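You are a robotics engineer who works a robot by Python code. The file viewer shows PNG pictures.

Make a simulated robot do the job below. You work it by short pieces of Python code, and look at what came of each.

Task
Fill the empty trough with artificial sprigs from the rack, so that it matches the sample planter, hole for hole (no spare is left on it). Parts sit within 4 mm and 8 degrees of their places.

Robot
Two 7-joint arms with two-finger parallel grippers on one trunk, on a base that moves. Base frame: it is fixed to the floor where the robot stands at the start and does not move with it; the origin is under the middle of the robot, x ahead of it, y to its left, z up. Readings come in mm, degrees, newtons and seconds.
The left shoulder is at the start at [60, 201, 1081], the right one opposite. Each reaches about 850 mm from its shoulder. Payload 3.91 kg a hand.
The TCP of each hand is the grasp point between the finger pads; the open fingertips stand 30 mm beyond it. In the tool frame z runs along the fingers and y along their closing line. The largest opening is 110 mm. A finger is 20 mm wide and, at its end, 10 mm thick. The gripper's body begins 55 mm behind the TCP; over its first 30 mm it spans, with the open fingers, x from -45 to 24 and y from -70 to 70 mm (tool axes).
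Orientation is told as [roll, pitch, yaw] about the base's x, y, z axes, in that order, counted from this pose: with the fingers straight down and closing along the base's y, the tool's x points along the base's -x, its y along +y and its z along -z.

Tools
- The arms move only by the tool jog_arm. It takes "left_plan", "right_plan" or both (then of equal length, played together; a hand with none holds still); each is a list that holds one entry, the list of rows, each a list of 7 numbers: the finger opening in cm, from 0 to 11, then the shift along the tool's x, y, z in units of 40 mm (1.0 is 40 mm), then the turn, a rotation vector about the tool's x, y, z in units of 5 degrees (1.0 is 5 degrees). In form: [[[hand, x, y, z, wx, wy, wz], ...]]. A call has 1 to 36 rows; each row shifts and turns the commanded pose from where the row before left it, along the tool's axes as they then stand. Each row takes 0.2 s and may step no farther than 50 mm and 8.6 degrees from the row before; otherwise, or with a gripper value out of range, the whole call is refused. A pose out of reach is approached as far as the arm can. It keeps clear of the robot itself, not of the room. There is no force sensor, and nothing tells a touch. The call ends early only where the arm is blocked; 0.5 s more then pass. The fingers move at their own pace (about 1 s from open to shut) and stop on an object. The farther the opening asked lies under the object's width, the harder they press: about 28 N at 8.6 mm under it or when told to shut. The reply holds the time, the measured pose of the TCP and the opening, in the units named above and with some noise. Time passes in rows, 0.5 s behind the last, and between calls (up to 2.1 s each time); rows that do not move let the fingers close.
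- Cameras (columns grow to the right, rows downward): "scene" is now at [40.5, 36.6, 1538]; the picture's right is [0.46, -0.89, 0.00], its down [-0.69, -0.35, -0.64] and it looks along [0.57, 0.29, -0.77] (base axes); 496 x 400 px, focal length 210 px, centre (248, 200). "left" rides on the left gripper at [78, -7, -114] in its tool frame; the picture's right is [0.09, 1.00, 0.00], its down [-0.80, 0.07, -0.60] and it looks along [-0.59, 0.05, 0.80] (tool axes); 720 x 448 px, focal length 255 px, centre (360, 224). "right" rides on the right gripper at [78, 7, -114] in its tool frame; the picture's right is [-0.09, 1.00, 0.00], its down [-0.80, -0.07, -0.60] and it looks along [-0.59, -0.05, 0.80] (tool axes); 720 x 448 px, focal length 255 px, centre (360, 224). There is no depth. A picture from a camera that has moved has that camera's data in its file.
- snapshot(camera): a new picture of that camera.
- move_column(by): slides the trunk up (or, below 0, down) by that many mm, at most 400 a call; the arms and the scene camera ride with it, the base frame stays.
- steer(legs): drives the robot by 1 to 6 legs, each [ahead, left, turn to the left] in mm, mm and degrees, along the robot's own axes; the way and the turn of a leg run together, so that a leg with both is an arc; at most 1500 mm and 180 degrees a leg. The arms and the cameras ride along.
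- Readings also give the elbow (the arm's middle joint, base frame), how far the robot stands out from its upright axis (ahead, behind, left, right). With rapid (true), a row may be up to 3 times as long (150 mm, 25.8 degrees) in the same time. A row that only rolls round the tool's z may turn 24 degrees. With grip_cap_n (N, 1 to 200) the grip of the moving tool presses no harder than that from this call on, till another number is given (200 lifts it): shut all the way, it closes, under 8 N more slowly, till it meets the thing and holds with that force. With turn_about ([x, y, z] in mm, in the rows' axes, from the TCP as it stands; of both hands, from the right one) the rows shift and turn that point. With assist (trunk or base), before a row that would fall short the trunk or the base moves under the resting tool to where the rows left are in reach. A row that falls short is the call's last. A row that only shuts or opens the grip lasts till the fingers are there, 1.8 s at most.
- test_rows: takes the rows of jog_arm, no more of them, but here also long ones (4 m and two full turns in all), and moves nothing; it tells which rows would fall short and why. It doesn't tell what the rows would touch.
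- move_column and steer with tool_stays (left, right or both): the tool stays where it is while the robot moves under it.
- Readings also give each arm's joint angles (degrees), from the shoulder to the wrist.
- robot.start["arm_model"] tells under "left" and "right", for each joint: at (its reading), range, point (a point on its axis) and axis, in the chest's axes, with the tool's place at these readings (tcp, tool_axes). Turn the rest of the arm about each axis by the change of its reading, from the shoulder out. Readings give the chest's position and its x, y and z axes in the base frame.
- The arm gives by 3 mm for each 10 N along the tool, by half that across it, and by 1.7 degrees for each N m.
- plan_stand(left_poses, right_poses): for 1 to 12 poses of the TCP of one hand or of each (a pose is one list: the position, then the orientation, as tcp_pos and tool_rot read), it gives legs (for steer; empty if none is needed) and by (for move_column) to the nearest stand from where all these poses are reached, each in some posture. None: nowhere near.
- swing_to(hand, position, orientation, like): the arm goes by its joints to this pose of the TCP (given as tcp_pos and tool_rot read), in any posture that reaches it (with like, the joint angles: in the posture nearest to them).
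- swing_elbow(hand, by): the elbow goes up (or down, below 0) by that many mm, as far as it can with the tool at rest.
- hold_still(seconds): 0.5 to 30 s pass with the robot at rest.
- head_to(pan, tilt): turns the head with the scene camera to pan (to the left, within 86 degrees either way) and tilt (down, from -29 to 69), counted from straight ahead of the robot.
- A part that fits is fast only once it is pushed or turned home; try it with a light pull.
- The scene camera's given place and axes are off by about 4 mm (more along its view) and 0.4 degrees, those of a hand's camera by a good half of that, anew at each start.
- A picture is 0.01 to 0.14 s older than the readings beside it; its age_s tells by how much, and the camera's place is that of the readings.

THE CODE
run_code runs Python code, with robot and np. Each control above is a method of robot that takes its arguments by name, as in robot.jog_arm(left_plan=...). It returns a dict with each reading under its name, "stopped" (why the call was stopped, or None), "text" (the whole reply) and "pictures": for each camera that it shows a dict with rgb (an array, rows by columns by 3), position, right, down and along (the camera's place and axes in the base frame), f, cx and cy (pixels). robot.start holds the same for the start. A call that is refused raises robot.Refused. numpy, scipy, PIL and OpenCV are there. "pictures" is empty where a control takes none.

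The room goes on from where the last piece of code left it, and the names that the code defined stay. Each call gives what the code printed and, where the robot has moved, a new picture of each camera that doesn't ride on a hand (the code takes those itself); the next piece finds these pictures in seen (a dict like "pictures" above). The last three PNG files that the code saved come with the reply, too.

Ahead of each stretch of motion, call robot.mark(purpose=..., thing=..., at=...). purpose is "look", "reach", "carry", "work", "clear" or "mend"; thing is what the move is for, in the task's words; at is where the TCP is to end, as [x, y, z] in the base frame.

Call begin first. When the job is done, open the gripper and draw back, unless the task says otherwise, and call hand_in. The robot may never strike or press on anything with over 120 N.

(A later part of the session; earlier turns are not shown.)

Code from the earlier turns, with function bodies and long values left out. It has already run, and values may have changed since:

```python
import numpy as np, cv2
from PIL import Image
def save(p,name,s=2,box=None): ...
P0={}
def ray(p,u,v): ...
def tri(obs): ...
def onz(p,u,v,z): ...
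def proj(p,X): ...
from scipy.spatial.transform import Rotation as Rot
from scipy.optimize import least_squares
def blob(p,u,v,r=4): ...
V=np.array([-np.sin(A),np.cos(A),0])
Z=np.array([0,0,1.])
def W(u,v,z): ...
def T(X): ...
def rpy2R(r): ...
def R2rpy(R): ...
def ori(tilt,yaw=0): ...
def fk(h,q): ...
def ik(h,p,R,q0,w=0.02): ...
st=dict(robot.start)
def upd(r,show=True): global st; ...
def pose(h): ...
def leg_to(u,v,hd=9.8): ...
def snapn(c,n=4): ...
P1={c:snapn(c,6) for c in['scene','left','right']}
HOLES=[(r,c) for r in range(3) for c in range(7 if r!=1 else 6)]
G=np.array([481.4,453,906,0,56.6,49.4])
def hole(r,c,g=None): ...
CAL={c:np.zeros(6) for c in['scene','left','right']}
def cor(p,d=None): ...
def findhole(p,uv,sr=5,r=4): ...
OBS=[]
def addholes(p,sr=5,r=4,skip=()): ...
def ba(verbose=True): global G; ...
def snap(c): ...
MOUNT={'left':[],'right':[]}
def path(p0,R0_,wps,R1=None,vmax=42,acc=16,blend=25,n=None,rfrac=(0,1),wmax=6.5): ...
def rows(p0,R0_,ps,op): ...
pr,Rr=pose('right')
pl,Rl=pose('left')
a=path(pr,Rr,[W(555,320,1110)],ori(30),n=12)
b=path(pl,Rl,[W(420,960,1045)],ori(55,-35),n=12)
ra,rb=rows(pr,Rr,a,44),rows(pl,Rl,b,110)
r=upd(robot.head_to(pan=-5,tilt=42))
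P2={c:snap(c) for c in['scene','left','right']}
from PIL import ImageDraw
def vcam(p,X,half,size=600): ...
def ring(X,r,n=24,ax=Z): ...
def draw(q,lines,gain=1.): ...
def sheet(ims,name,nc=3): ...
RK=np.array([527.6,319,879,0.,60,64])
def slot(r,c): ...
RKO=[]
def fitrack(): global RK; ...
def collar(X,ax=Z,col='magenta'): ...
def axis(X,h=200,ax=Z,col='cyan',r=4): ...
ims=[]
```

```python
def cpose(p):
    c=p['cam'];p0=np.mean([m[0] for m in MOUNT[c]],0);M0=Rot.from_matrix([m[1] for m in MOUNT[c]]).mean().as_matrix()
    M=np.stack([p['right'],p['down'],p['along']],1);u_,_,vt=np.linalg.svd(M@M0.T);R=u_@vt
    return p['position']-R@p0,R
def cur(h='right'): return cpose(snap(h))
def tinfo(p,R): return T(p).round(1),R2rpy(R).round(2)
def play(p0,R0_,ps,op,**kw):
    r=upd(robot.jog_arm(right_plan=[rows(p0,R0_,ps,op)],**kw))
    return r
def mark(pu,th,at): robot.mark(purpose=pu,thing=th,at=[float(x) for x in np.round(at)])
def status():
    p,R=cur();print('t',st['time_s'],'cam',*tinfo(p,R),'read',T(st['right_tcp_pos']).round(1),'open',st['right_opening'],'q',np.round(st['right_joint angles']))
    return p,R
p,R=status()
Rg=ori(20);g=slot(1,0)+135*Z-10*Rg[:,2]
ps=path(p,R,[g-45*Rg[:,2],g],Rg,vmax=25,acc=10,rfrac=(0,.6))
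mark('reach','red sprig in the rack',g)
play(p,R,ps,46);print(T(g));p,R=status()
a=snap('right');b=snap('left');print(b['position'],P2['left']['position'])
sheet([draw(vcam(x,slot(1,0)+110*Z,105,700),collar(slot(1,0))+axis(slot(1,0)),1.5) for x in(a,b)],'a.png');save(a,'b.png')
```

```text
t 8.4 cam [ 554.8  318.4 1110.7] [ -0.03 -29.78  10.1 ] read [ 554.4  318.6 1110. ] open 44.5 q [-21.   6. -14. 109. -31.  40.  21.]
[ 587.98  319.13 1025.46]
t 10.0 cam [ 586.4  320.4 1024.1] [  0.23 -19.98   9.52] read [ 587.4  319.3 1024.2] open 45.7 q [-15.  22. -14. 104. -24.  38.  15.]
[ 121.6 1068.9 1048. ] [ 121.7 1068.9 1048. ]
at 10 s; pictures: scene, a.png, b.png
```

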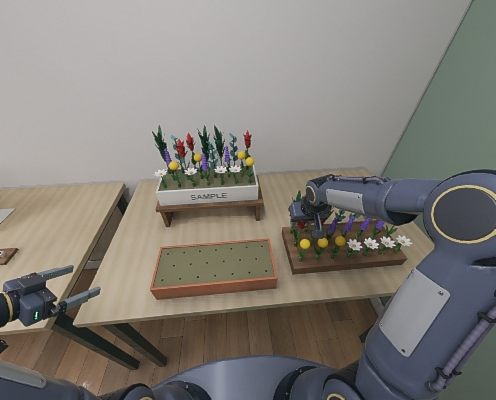

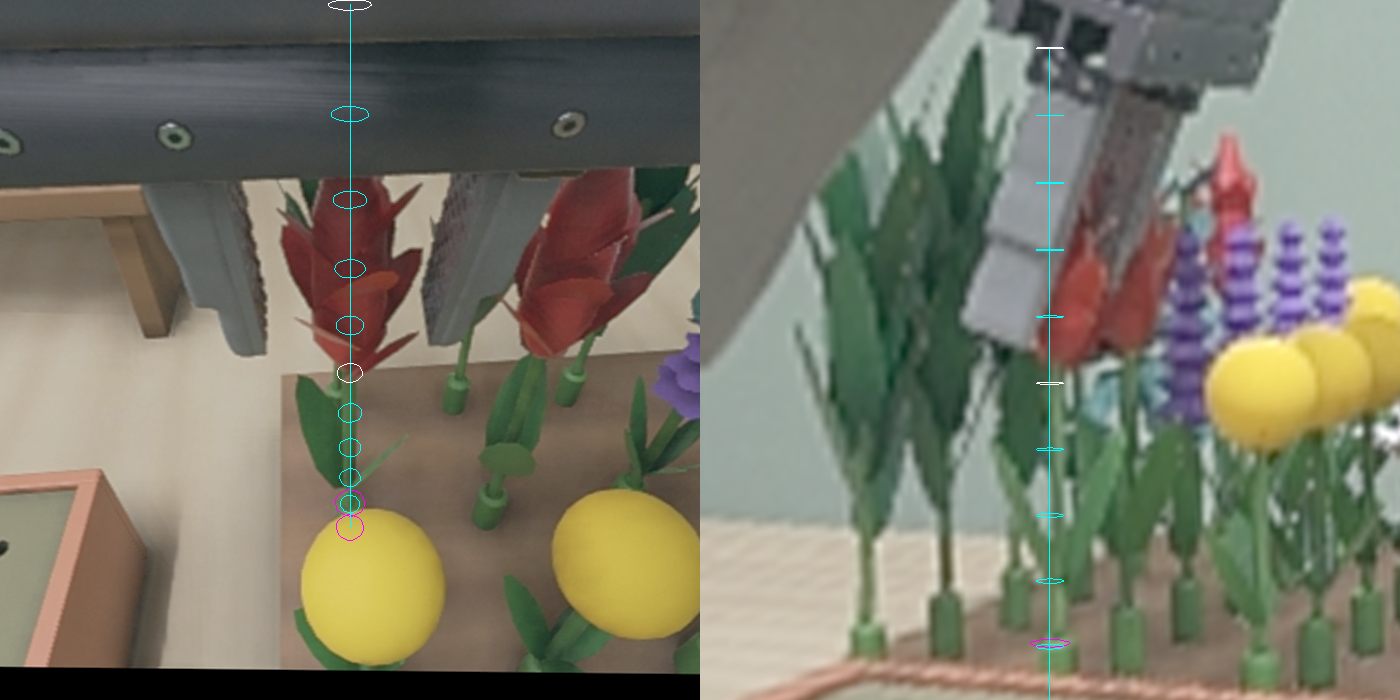

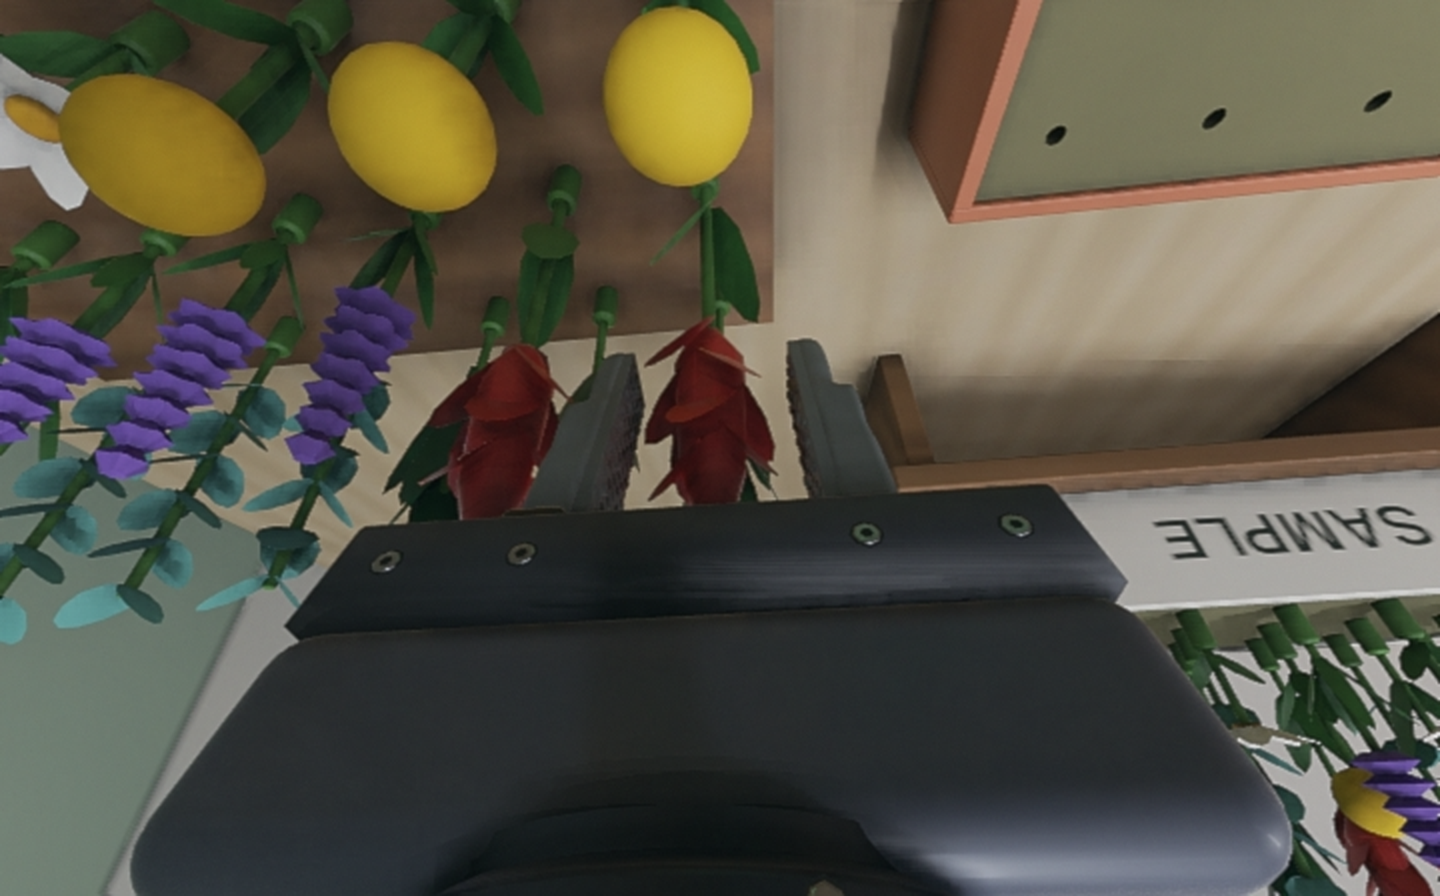

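```python
p,R=cur()
g2=p+W(1.2,-1.2,0.5)
mark('reach','red sprig in the rack',g2)
play(p,R,[(g2,R),(g2,R)],[30,0],grip_cap_n=20);p,R=status()
a=snap('right');b=snap('left')
sheet([draw(vcam(x,slot(1,0)+110*Z,105,700),collar(slot(1,0))+axis(slot(1,0)),1.5) for x in(a,b)],'a.png');save(a,'b.png')
```

```text
t 11.8 cam [ 587.9  318.7 1026.1] [  0.14 -20.3    9.49] read [ 588.1  318.5 1025.5] open 35.6 q [-15.  22. -14. 104. -24.  37.  15.]
at 12 s; pictures: scene, a.png, b.png
```

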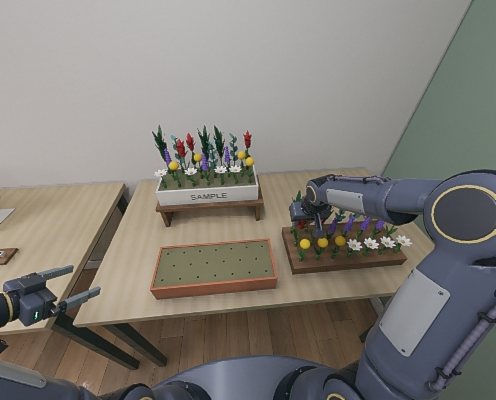

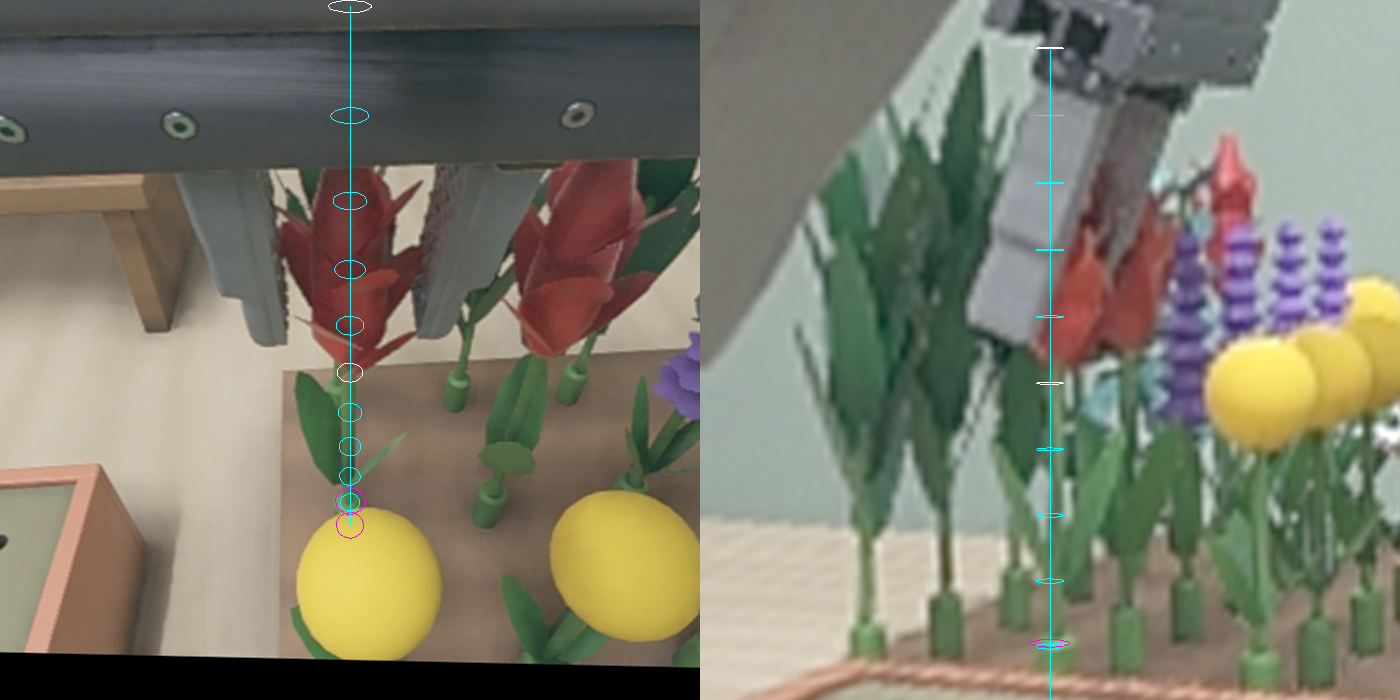

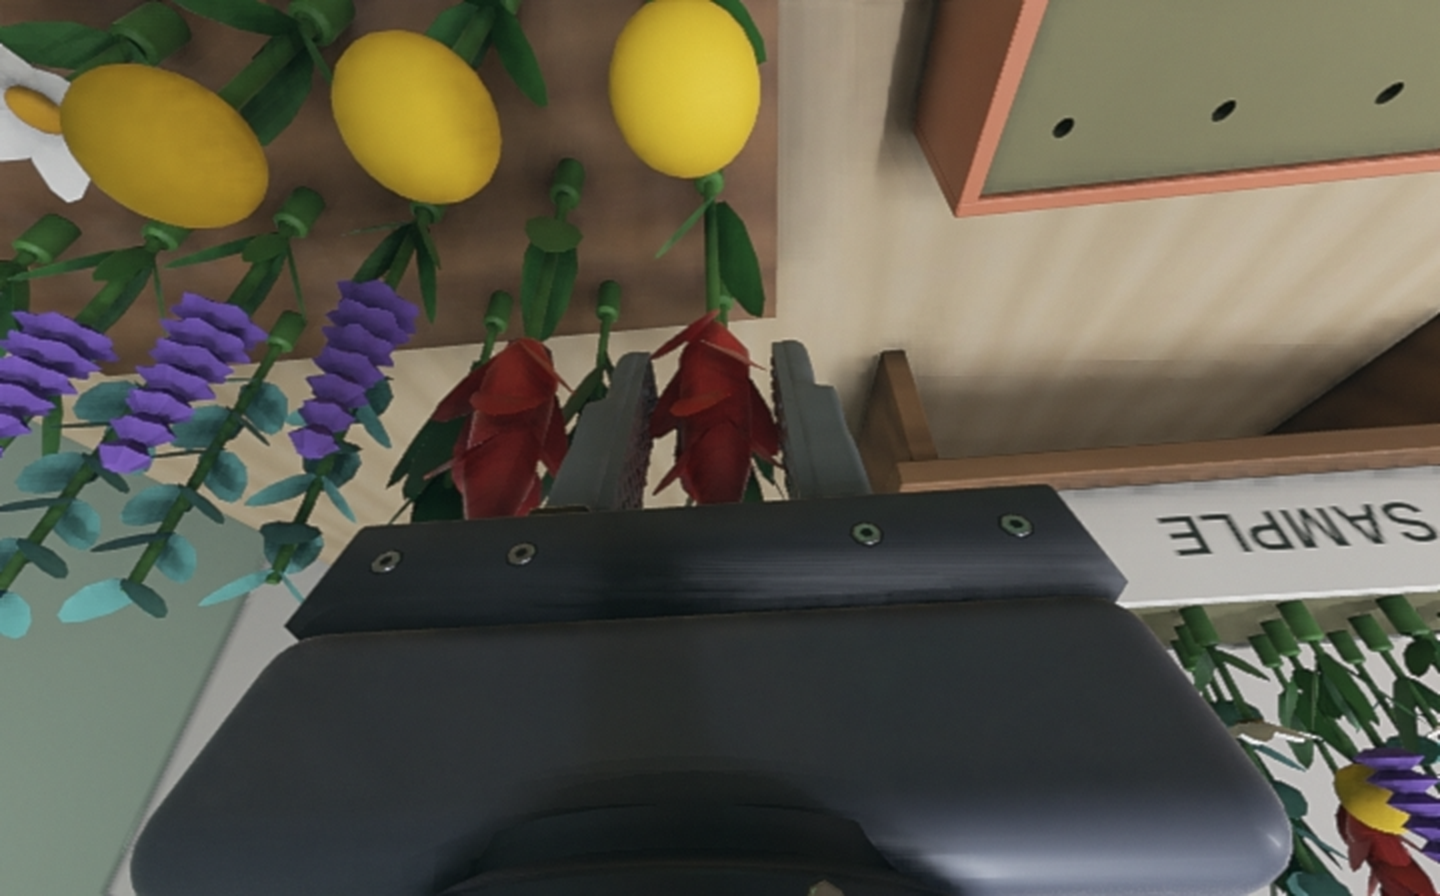

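```python
pg,Rg=cur()
HELD=(Rg.T@(slot(1,0)-pg),Rg.T@Z)
g=pg+85*Z
mark('carry','red sprig',g)
play(pg,Rg,path(pg,Rg,[g],vmax=22,acc=8),0);p,R=status()
def held(p,R): return p+R@HELD[0],R@HELD[1]
X,ax=held(p,R)
a=snap('right');b=snap('left');s=snap('scene')
sheet([draw(vcam(x,X+h*Z,hf,600),collar(X,ax)+[([X-40*ax,X+180*ax],'cyan')]+[(ring(X-k*ax,2,ax=ax),'yellow') for k in(10,20,30,40)],1.5) for x,h,hf in((a,60,130),(b,60,130),(s,60,130),(a,0,40),(b,0,40),(s,0,40))],'a.png')
```

```text
t 13.5 cam [ 588.5  318.  1110.7] [  0.09 -20.31   9.46] read [ 588.1  317.7 1111.6] open 35.6 q [-18.  15. -12.  95. -22.  53.  13.]
at 14 s; pictures: scene, a.png
```

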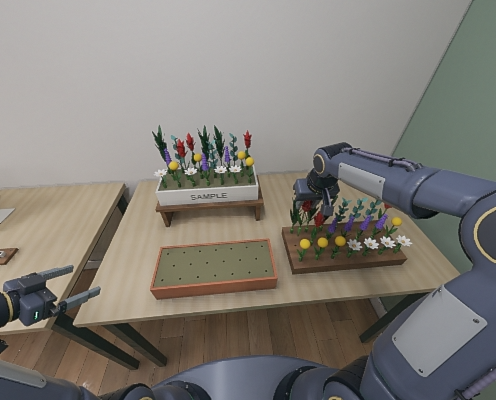

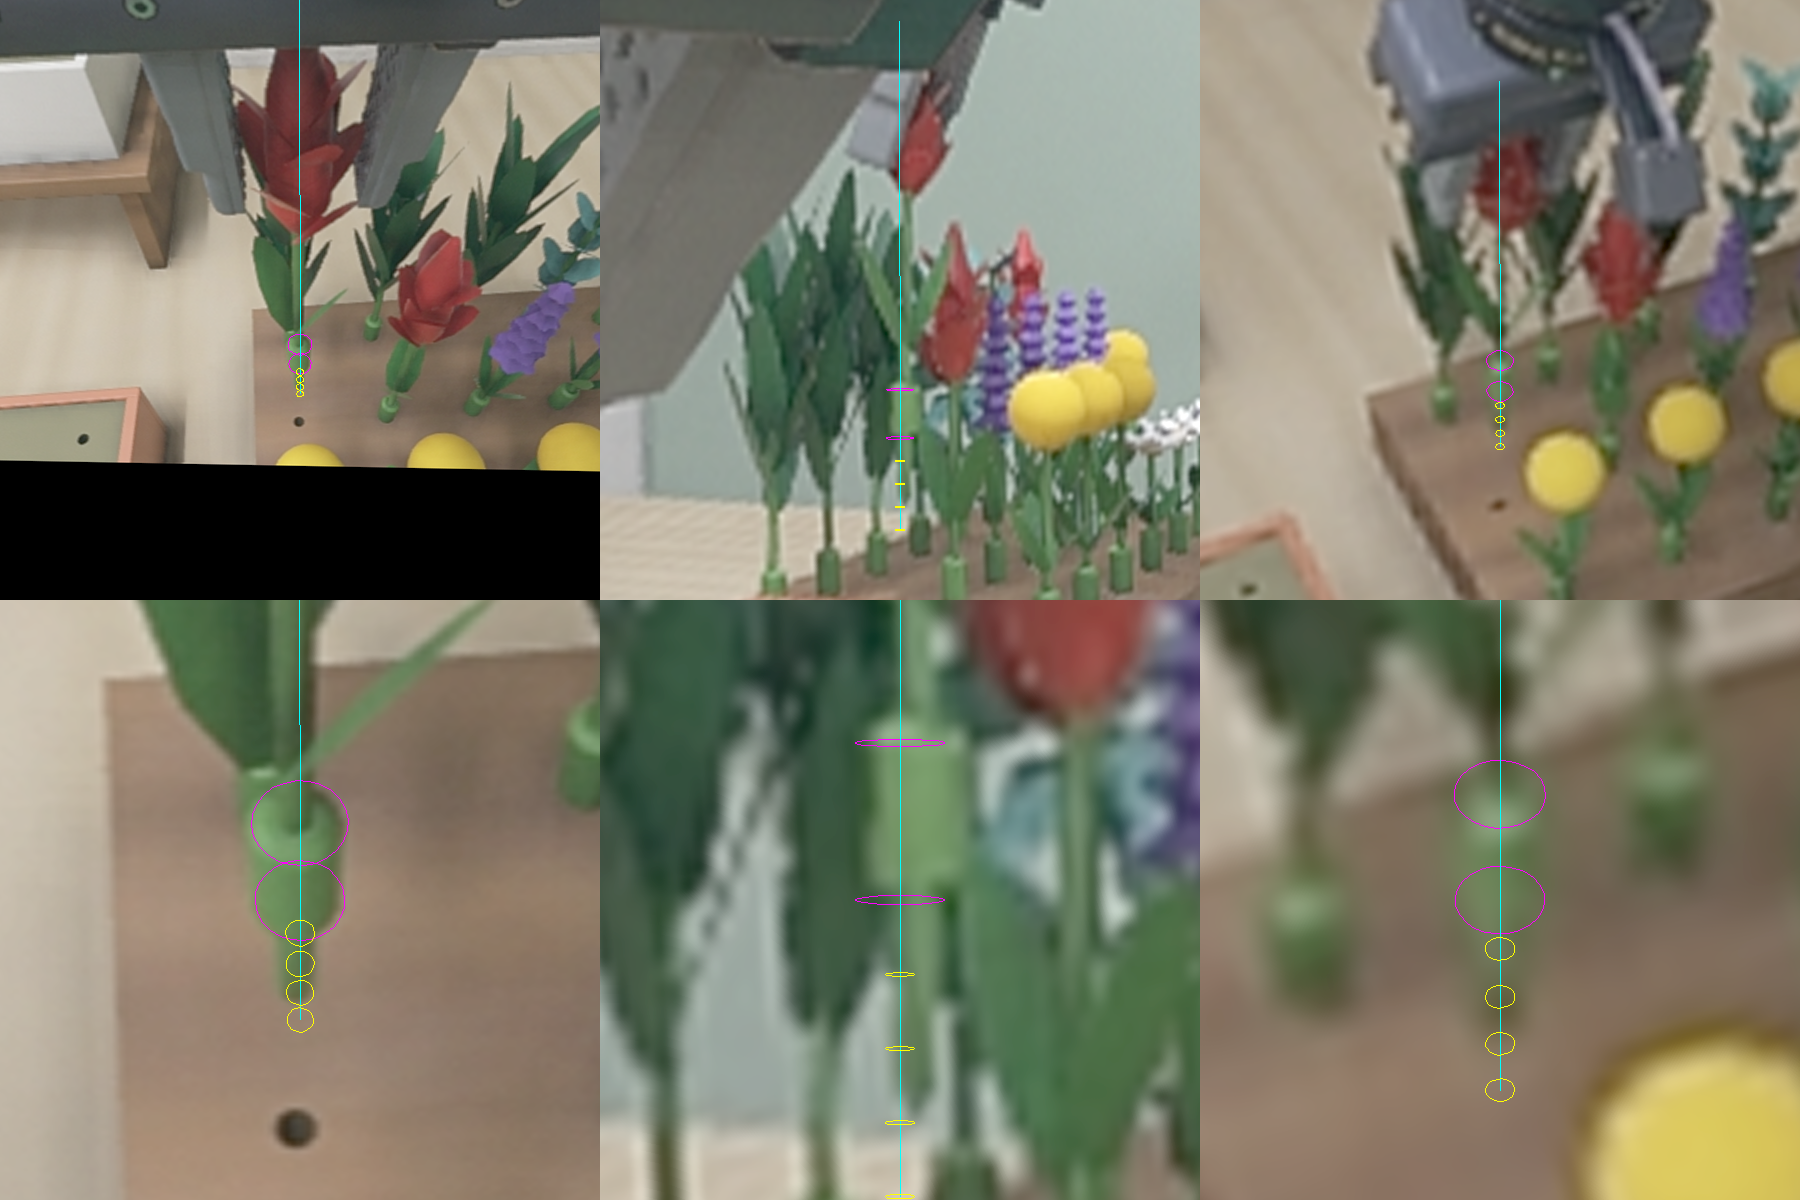

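```python
A1=a
def over(k,h,Rt):
    """tcp that puts the held sprig's tip h above hole k"""
    return hole(*k)+h*Z-Rt@(HELD[0]-30*HELD[1])
p,R=cur()
g=over((2,4),10,R)
ps=path(p,R,[g+W(0,-25,14),g],vmax=42,acc=12)
mark('carry','red sprig',g)
play(p,R,ps,0);print(T(g));p,R=status()
def look(k,n='a.png',hf=30):
    global A_,B_
    A_=snap('right');B_=snap('left');p,R=cpose(A_);X,ax=held(p,R);H=hole(*k)
    ln=collar(X,ax)+[(ring(X-24*ax,2.5,ax=ax),'yellow'),(ring(X-30*ax,.4,ax=ax),'red'),(ring(H,3.5),'cyan')]
    c=(H+X+10*ax)/2
    QS[:]=[vcam(x,c,hf,720) for x in(A_,B_)]
    sheet([draw(q,ln,1.3) for q in QS],n)
    print('tip-hole',T(X-30*ax-H).round(1),'axis',np.degrees(T(ax)[:2]).round(1))
QS=[]
look((2,4),hf=36);save(A_,'b.png')
```

```text
[ 575.05  675.42 1095.12]
t 17.3 cam [ 576.   674.6 1095.4] [  0.09 -20.3    9.49] read [ 576.3  675.4 1097. ] open 35.6 q [-49.  47.  -6.  70. -27.  64.  54.]
tip-hole [ 1.  -0.8 10.4] axis [-0.  0.]
at 17 s; pictures: scene, a.png, b.png
```

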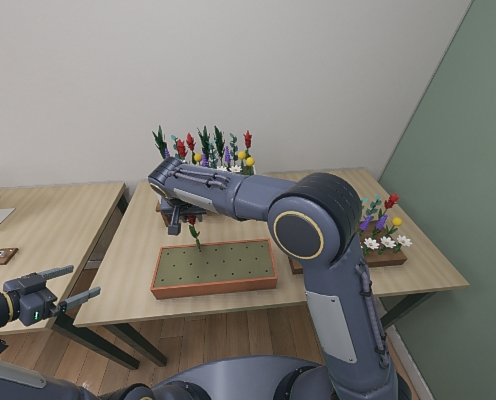

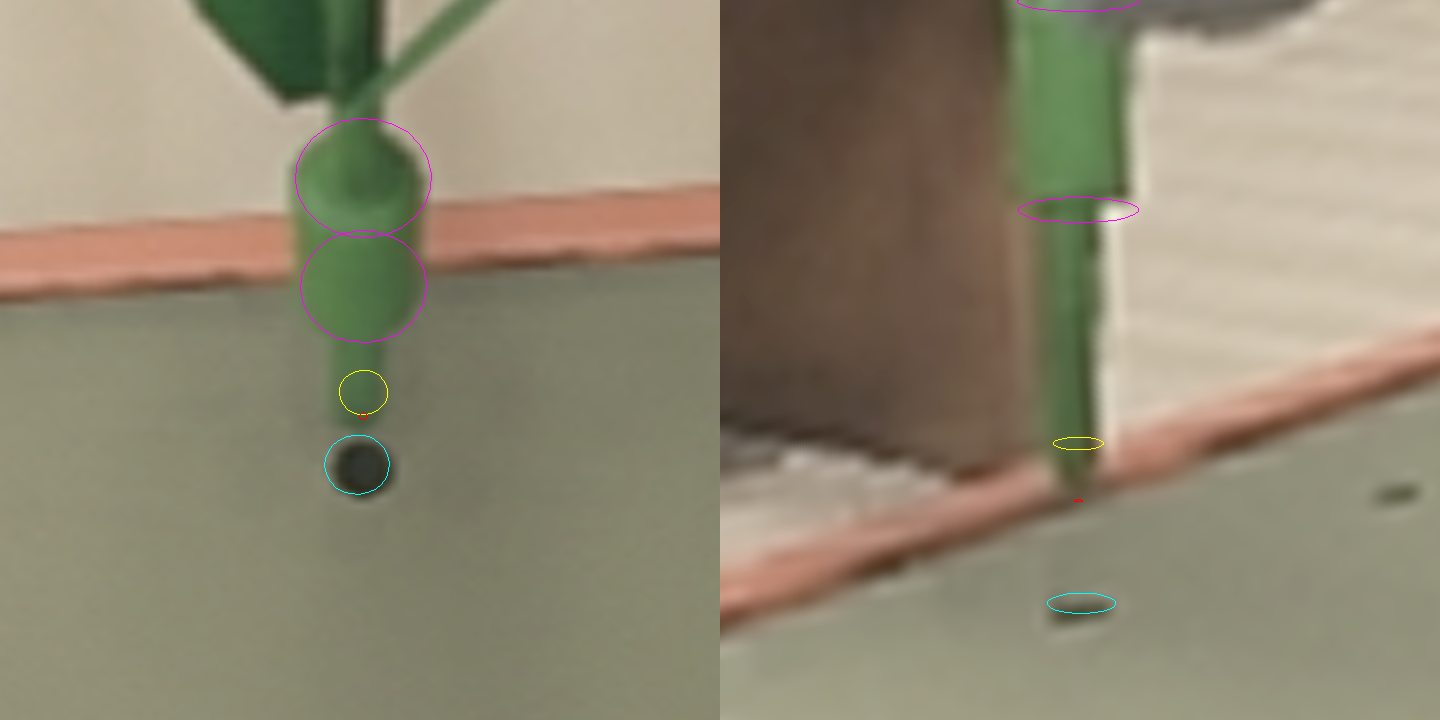

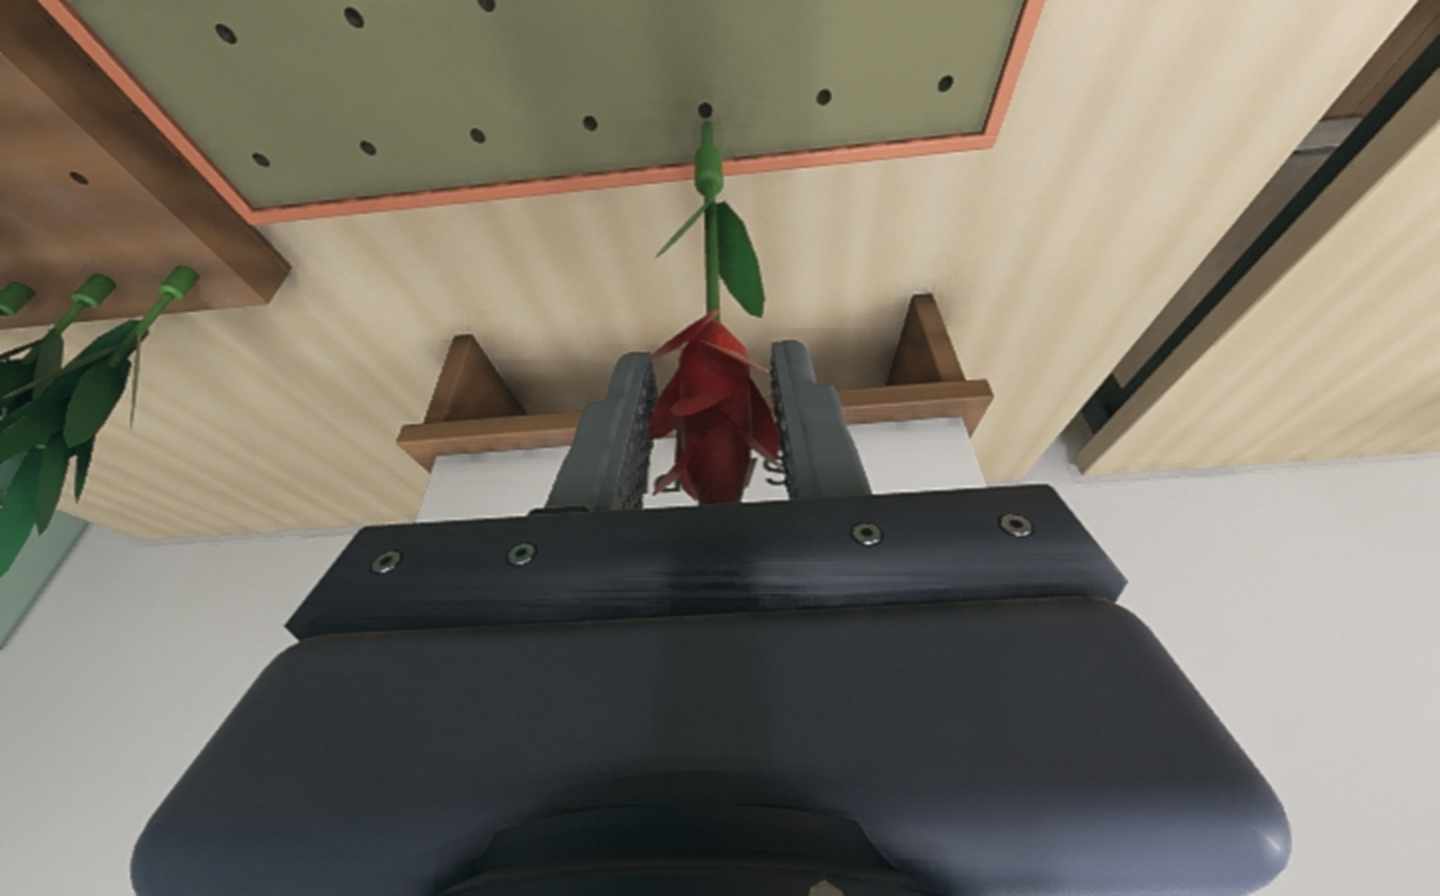

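```python
def findhole(p,uv,sr=5,r=4):
    im=p['rgb'].astype(float);g=im.mean(2);H,Wd=g.shape
    u0,v0=int(uv[0]),int(uv[1]);m=sr+r+3
    if not(m<u0<Wd-m and m<v0<H-m):return None
    w=cv2.GaussianBlur(g,(0,0),1.)[v0-sr:v0+sr+1,u0-sr:u0+sr+1]
    j,i=np.unravel_index(w.argmin(),w.shape);u0+=i-sr;v0+=j-sr
    b=np.array(blob(p,u0,v0,r))
    if not np.all(np.isfinite(b)) or np.linalg.norm(b-uv)>sr+1: return None
    u0,v0=int(b[0]),int(b[1])
    rg=im[v0-r-1:v0+r+2,u0-r-1:u0+r+2];rg=np.r_[rg[0],rg[-1],rg[:,0],rg[:,-1]]
    mc=np.median(rg,0)
    if np.abs(rg-mc).max()>26 or g[v0,u0]>mc.mean()*.75:return None
    w=g[v0-r:v0+r+1,u0-r:u0+r+1];bg=mc.mean();lo=w.min()
    a=np.clip((bg-w)/(bg-lo)-.2,0,.6);yy,xx=np.mgrid[-r:r+1,-r:r+1]
    return np.array([u0+(a*xx).sum()/a.sum()+.5,v0+(a*yy).sum()/a.sum()+.5])
FILLED=set();EMPTY={(1,0)}
def addview(p):
    n=[0,0];c=cor(p)
    for j,(tag,ks,fn) in enumerate([('h',[k for k in HOLES if k not in FILLED],hole),('k',EMPTY,slot)]):
        for k in ks:
            X=fn(*k)
            if (X-c['position'])@c['along']<30: continue
            uv0=proj(c,X);rad=np.abs(proj(c,ring(X,3.5))-uv0).max()
            uv=findhole(p,uv0,3,int(np.ceil(rad+1.2)))
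            if uv is not None: OBS.append((p,(tag,k),uv));n[j]+=1
    return n
def ba(verbose=True,sp=.15,sa=.03):
    global G,RK
    views=list({id(o[0]):o[0] for o in OBS}.values());vi={id(v):i for i,v in enumerate(views)}
    cs=['scene','left','right']
    x0=np.r_[G,np.concatenate([CAL[c] for c in cs]),RK,np.zeros(6*len(views))]
    grp=[[o for o in OBS if o[0] is v] for v in views]
    def f(x,rep=False):
        global RK
        g=x[:6];RK=x[24:30];res=[]
        Hs={('h',k):hole(*k,g) for k in HOLES};Hs.update({('k',(r,c)):slot(r,c) for r in range(3) for c in range(7)})
        Hs.update({('c',k[1]):v+10.5*Z for k,v in list(Hs.items()) if k[0]=='k'})
        for i,v in enumerate(views):
            cv=cor(v,x[6+6*cs.index(v['cam']):][:6]+x[30+6*i:][:6])
            res.append((proj(cv,np.array([Hs[o[1]] for o in grp[i]]))-np.array([o[2] for o in grp[i]]))/np.array([[.5 if o[1][0]=='c' else .15] for o in grp[i]]))
        res=np.vstack(res)
        if rep:return res
        pri=[x[6:12]/[3,3,5,.3,.3,.3],x[12:18]/[2,2,3,.2,.2,.2],x[18:24]/[2,2,3,.2,.2,.2],(x[30:].reshape(-1,6)/[sp,sp,sp,sa,sa,sa]).ravel()]
        return np.r_[res.ravel(),np.concatenate(pri)]
    s=least_squares(f,x0,loss='soft_l1',f_scale=2,max_nfev=15);x=s.x
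    G=x[:6];rr=f(x,True);RK=x[24:30]
    for i,c in enumerate(cs):CAL[c]=x[6+6*i:12+6*i]
    if verbose:
        sd=np.sqrt(np.diag(np.linalg.inv(s.jac.T@s.jac)))
        print('G',G,sd[:6]);print('RK',RK,sd[24:30]);print(CAL,sd[18:24]);print('rms',np.sqrt((rr**2).mean()),'views',np.abs(x[30:].reshape(-1,6)).max(0))
OBS=[]
EMPTY=set()
print([addview(p) for p in [*P0.values(),*P1.values(),*P2.values()]])
EMPTY={(1,0)}
print([addview(p) for p in [A1,A_,B_]])
OBS+=[(p,('c',k),uv) for p,k,uv in RKO]
ba()
HELD=(Rg.T@(slot(1,0)-pg),Rg.T@Z)
look((2,4),hf=36)
```

```text
code5:10: RuntimeWarning: invalid value encountered in scalar divide
  return u0+(a*xx).sum()/a.sum()+.5,v0+(a*yy).sum()/a.sum()+.5
[[6, 0], [14, 0], [1, 0], [15, 0], [15, 0], [19, 0], [20, 0], [15, 0], [2, 0]]
[[1, 1], [7, 1], [14, 0]]
G [481.73 452.35 910.42   0.25  56.08  49.03] [0.39 0.76 0.46 0.03 0.03 0.04]
RK [527.2  320.24 882.05   0.28  60.11  64.27] [0.54 0.78 0.52 0.08 0.11 0.35]
{'scene': array([-2.71, -1.09, -4.61, -0.26, -0.03,  0.02]), 'left': array([-0.02,  1.13,  1.28, -0.24,  0.1 , -0.11]), 'right': array([ 2.92,  1.52, -1.38, -0.09,  0.14, -0.18])} [0.78 0.61 0.37 0.09 0.04 0.04]
rms 0.7519197981142502 views [0.16 0.25 0.11 0.07 0.14 0.07]
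tip-hole [ 0.7 -0.6 11.3] axis [-0.   0.1]
at 17 s; pictures: a.png
```

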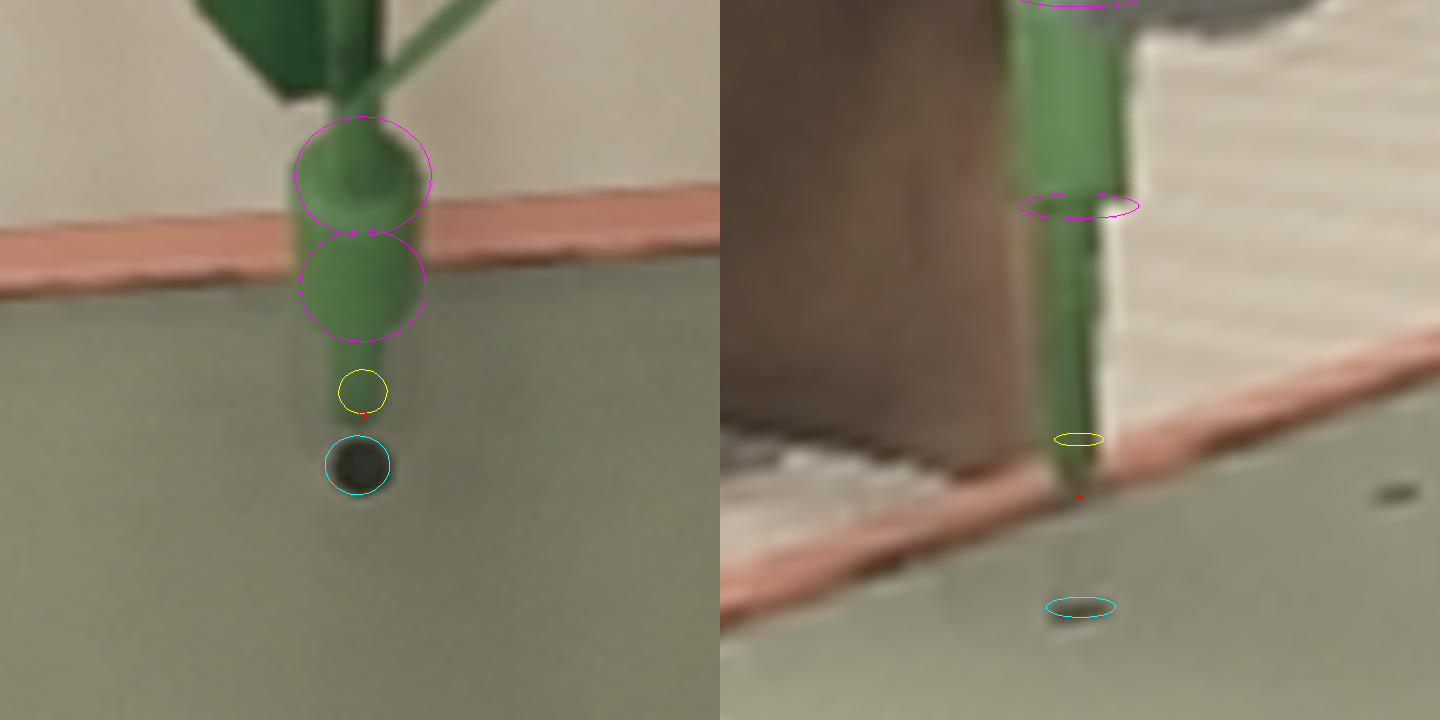

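```python
print('held',HELD,'head in tool',HELD[0]+135*HELD[1])
p,R=cur()
g=p+W(-.7,-.8,-22)
mark('carry','red sprig into its hole',g)
play(p,R,path(p,R,[p+W(-.7,-.8,-6),g],vmax=7,acc=7,blend=2),0);print(T(g));p,R=status()
look((2,4),hf=36)
```

```text
held (array([ 46.65,   1.63, 136.18]), array([-0.35,  0.  , -0.94])) head in tool [-0.19  1.92  9.57]
[ 575.37  673.95 1073.7 ]
t 18.5 cam [ 575.9  674.7 1073.7] [  0.08 -20.31   9.55] read [ 575.   674.6 1075.2] open 35.6 q [-49.  48.  -6.  73. -27.  60.  56.]
tip-hole [  0.5  -0.7 -10.5] axis [-0.   0.1]
at 19 s; pictures: scene, a.png
```

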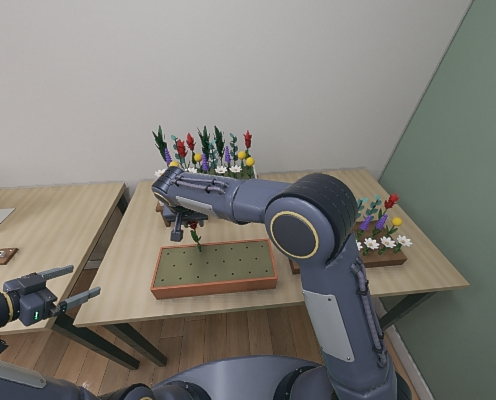

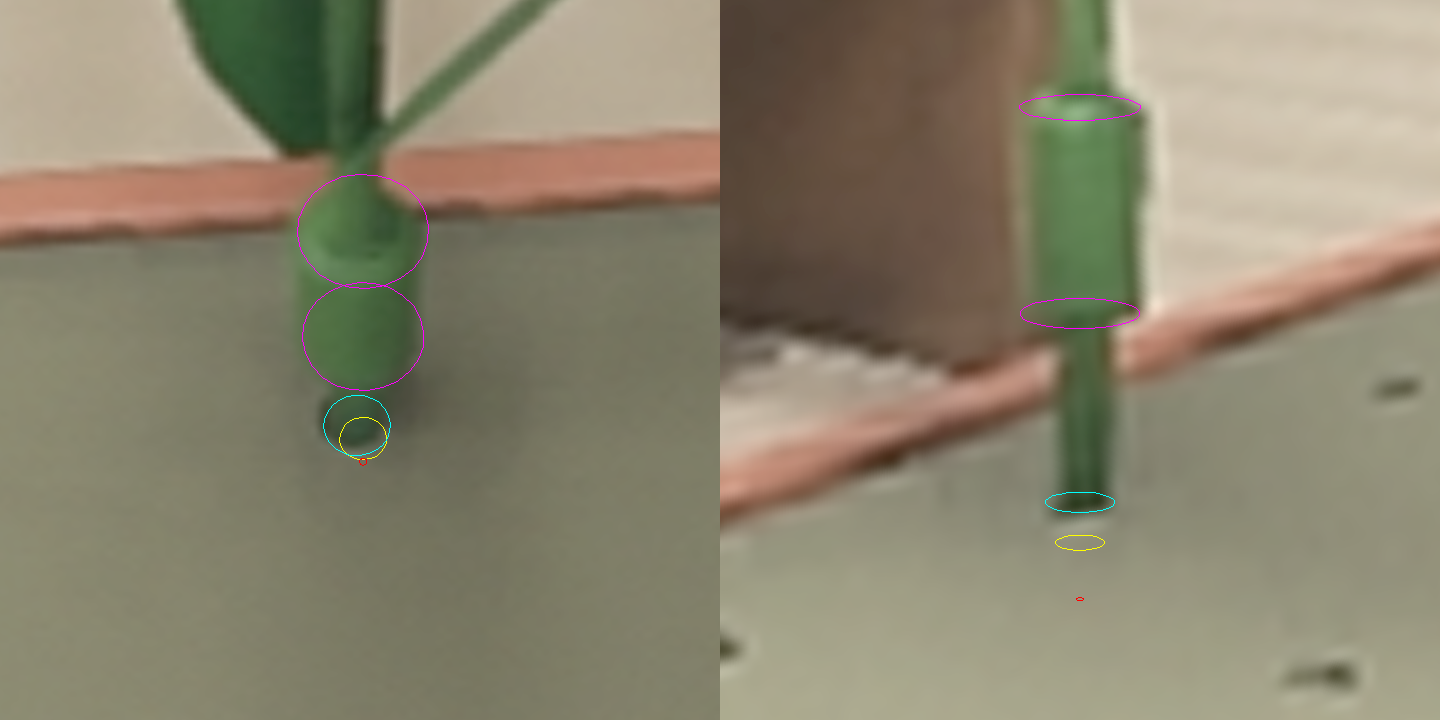

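```python
p,R=cur()
g=p+W(0,0,-21.5)
mark('work','press red sprig home',g)
play(p,R,path(p,R,[g],vmax=7,acc=5),0);print(T(g));p,R=status()
look((2,4),hf=36)
```

```text
[ 575.81  674.68 1052.35]
t 19.8 cam [ 574.2  673.2 1053.5] [  0.08 -20.37   9.36] read [ 575.   673.8 1053.3] open 35.6 q [-49.  49.  -7.  75. -28.  57.  57.]
tip-hole [ -0.9  -2.2 -30.9] axis [-0.1  0.1]
at 20 s; pictures: scene, a.png
```

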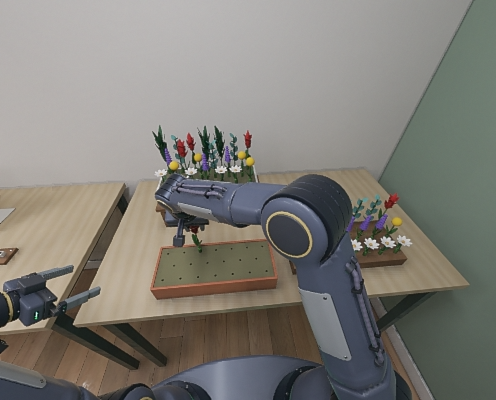

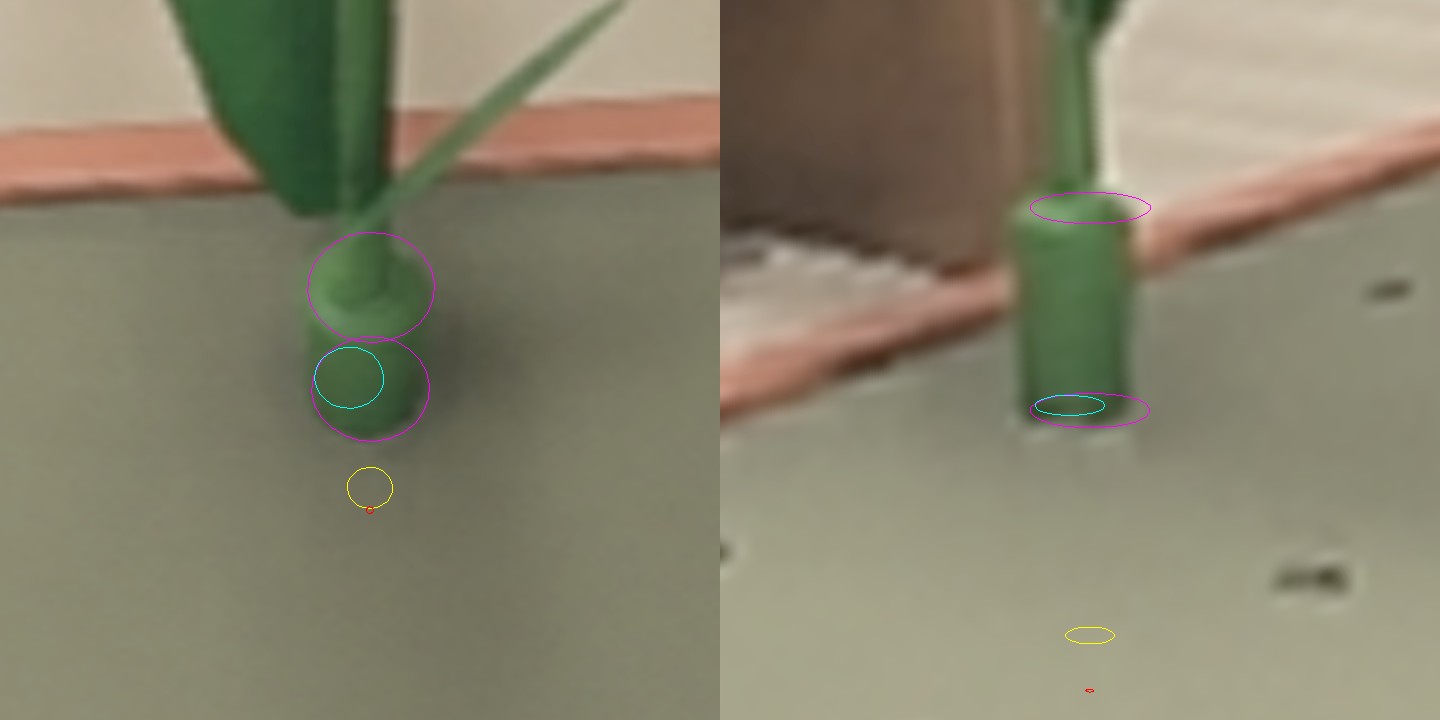

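```python
B0=B_;A0=A_
p,R=cur()
mark('work','press red sprig home',p-2*Z)
play(p,R,[(p-2*Z,R)],0);p1,R1=status();B1=snap('left');A1_=snap('right')
mark('work','light pull on red sprig',p+2.5*Z)
play(p,R,[(p+3*Z,R),(p+5.5*Z,R)],0);p2,R2=status();B2=snap('left');A2_=snap('right')
H=hole(2,4)
sheet([draw(vcam(x,H+10*Z,20,500),collar(H),1.3) for x in(B0,B1,B2,A0,A1_,A2_)],'a.png')
```

```text
t 20.2 cam [ 574.3  673.4 1053.4] [  0.07 -20.4    9.39] read [ 574.9  673.9 1053.2] open 35.6 q [-49.  49.  -7.  75. -28.  57.  57.]
t 21.1 cam [ 574.9  673.8 1055.4] [  0.   -20.19   9.54] read [ 574.8  675.  1054.6] open 35.6 q [-49.  49.  -6.  75. -28.  58.  57.]
at 21 s; pictures: scene, a.png
```

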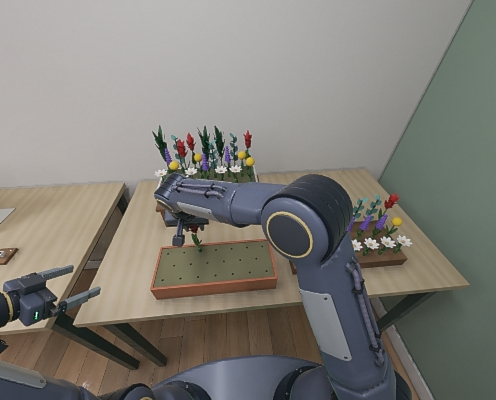

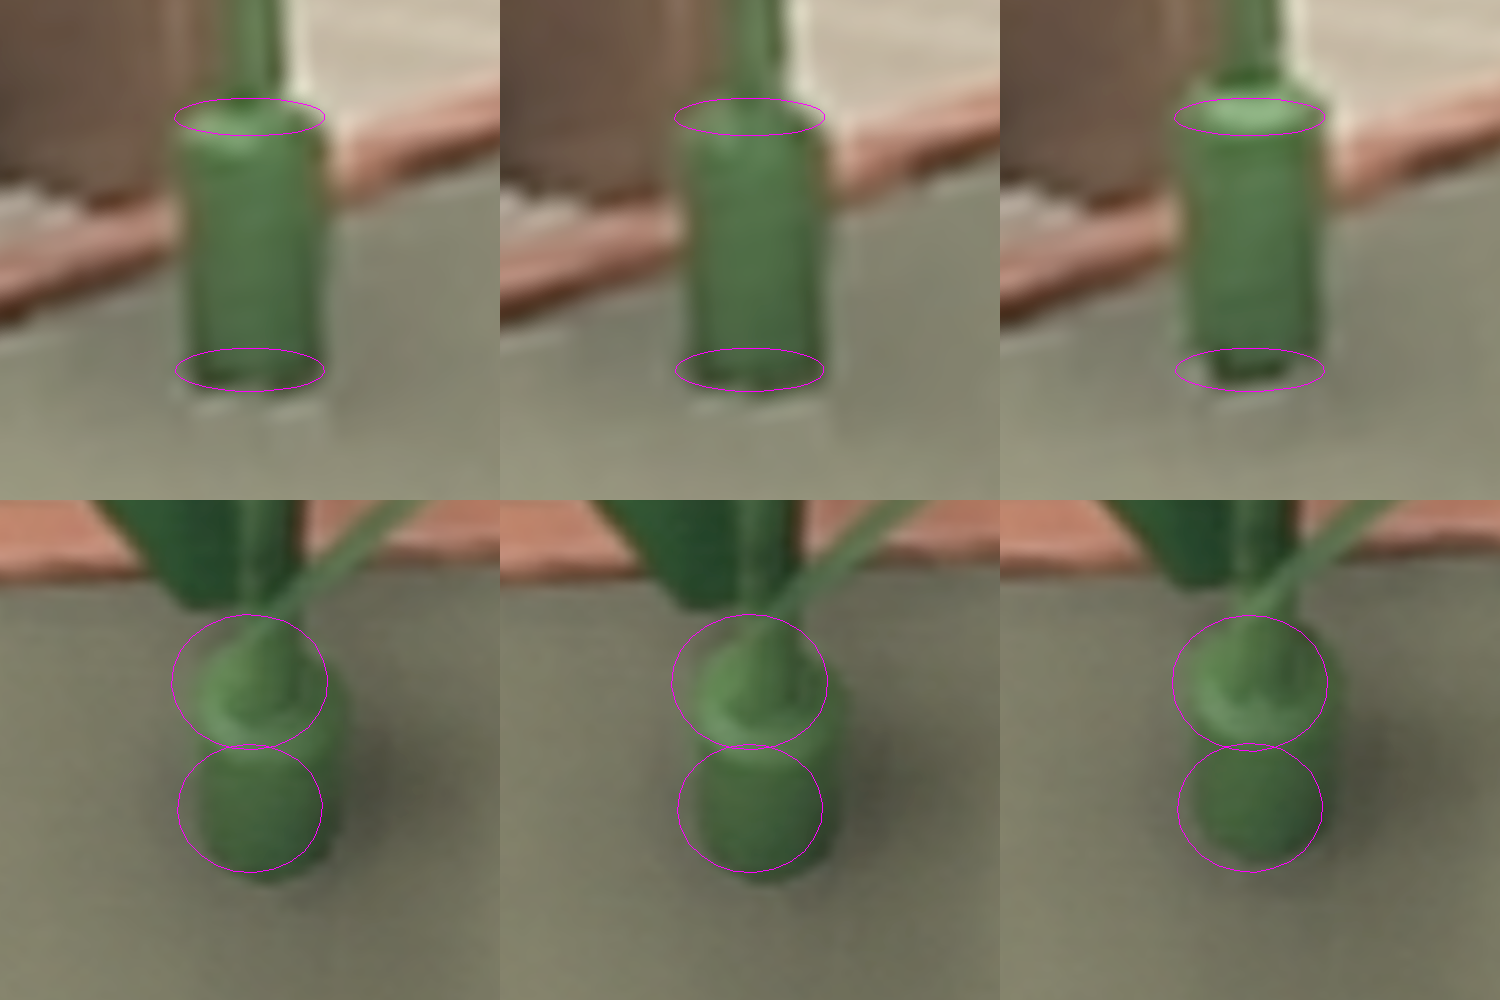

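```python
p,R=cur()
mark('mend','lift red sprig clear of its hole',p+32*Z)
play(p,R,[(p,R)]+path(p,R,[p+12*Z],vmax=5,acc=5),0,grip_cap_n=1);p1,R1=status();B1=snap('left');A1_=snap('right')
sheet([draw(vcam(x,H+15*Z,30,500),collar(H)+collar(*held(p1,R1),col='yellow'),1.3) for x in(B1,A1_)],'a.png')
```

```text
t 22.5 cam [ 574.9  675.2 1068.2] [  0.04 -20.17   9.56] read [ 573.7  675.5 1067.8] open 36.4 q [-49.  48.  -6.  74. -27.  60.  56.]
at 23 s; pictures: scene, a.png
```

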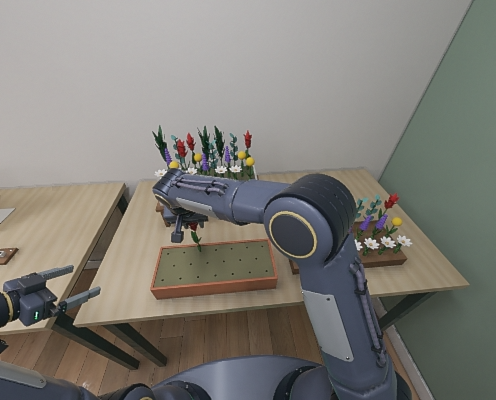

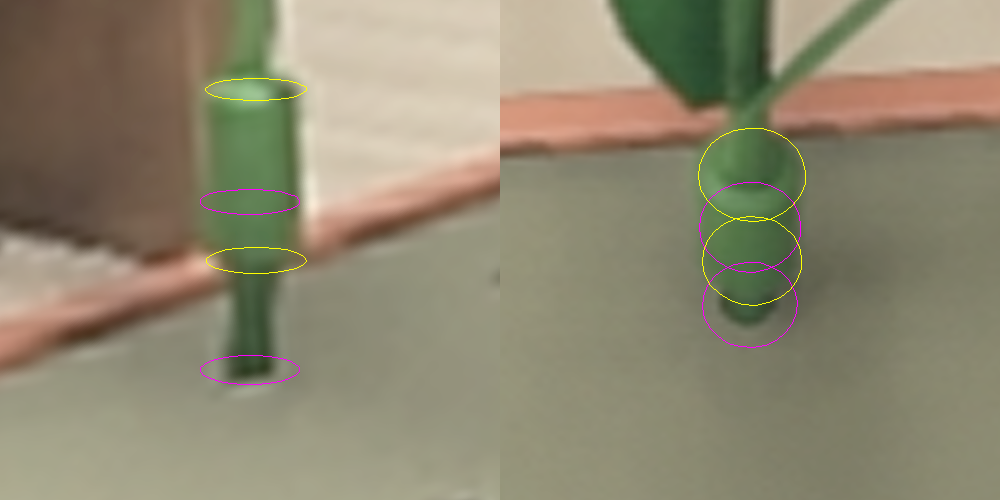

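```python
p,R=cur()
mark('mend','lift red sprig clear of its hole',p+19*Z)
play(p,R,[(p,R)]+path(p,R,[p+19*Z],vmax=10,acc=10),0,grip_cap_n=28);p1,R1=status()
X,ax=held(p1,R1);e=T(X-30*ax-H);print(e)
g=p1+W(-e[0],-e[1]-.5,-39.5)
mark('work','press red sprig home',g)
play(p1,R1,path(p1,R1,[p1+W(-e[0],-e[1]-.5,-3),g],vmax=7,acc=4,blend=1),0);print(T(g));p2,R2=status();B2=snap('left');A2_=snap('right')
sheet([draw(vcam(x,H+10*Z,20,500),collar(H),1.3) for x in(B0,B2,A2_)],'a.png')
```

```text
t 23.6 cam [ 574.2  674.3 1087.1] [  0.08 -20.03   9.44] read [ 575.9  675.2 1088.3] open 35.4 q [-49.  48.  -6.  72. -27.  63.  55.]
[-1.94 -1.02  2.76]
[ 576.15  674.83 1047.6 ]
t 25.3 cam [ 577.4  675.7 1055.4] [  0.19 -20.3    9.36] read [ 577.   675.5 1053.3] open 35.4 q [-49.  50.  -7.  75. -28.  57.  56.]
at 25 s; pictures: scene, a.png
```

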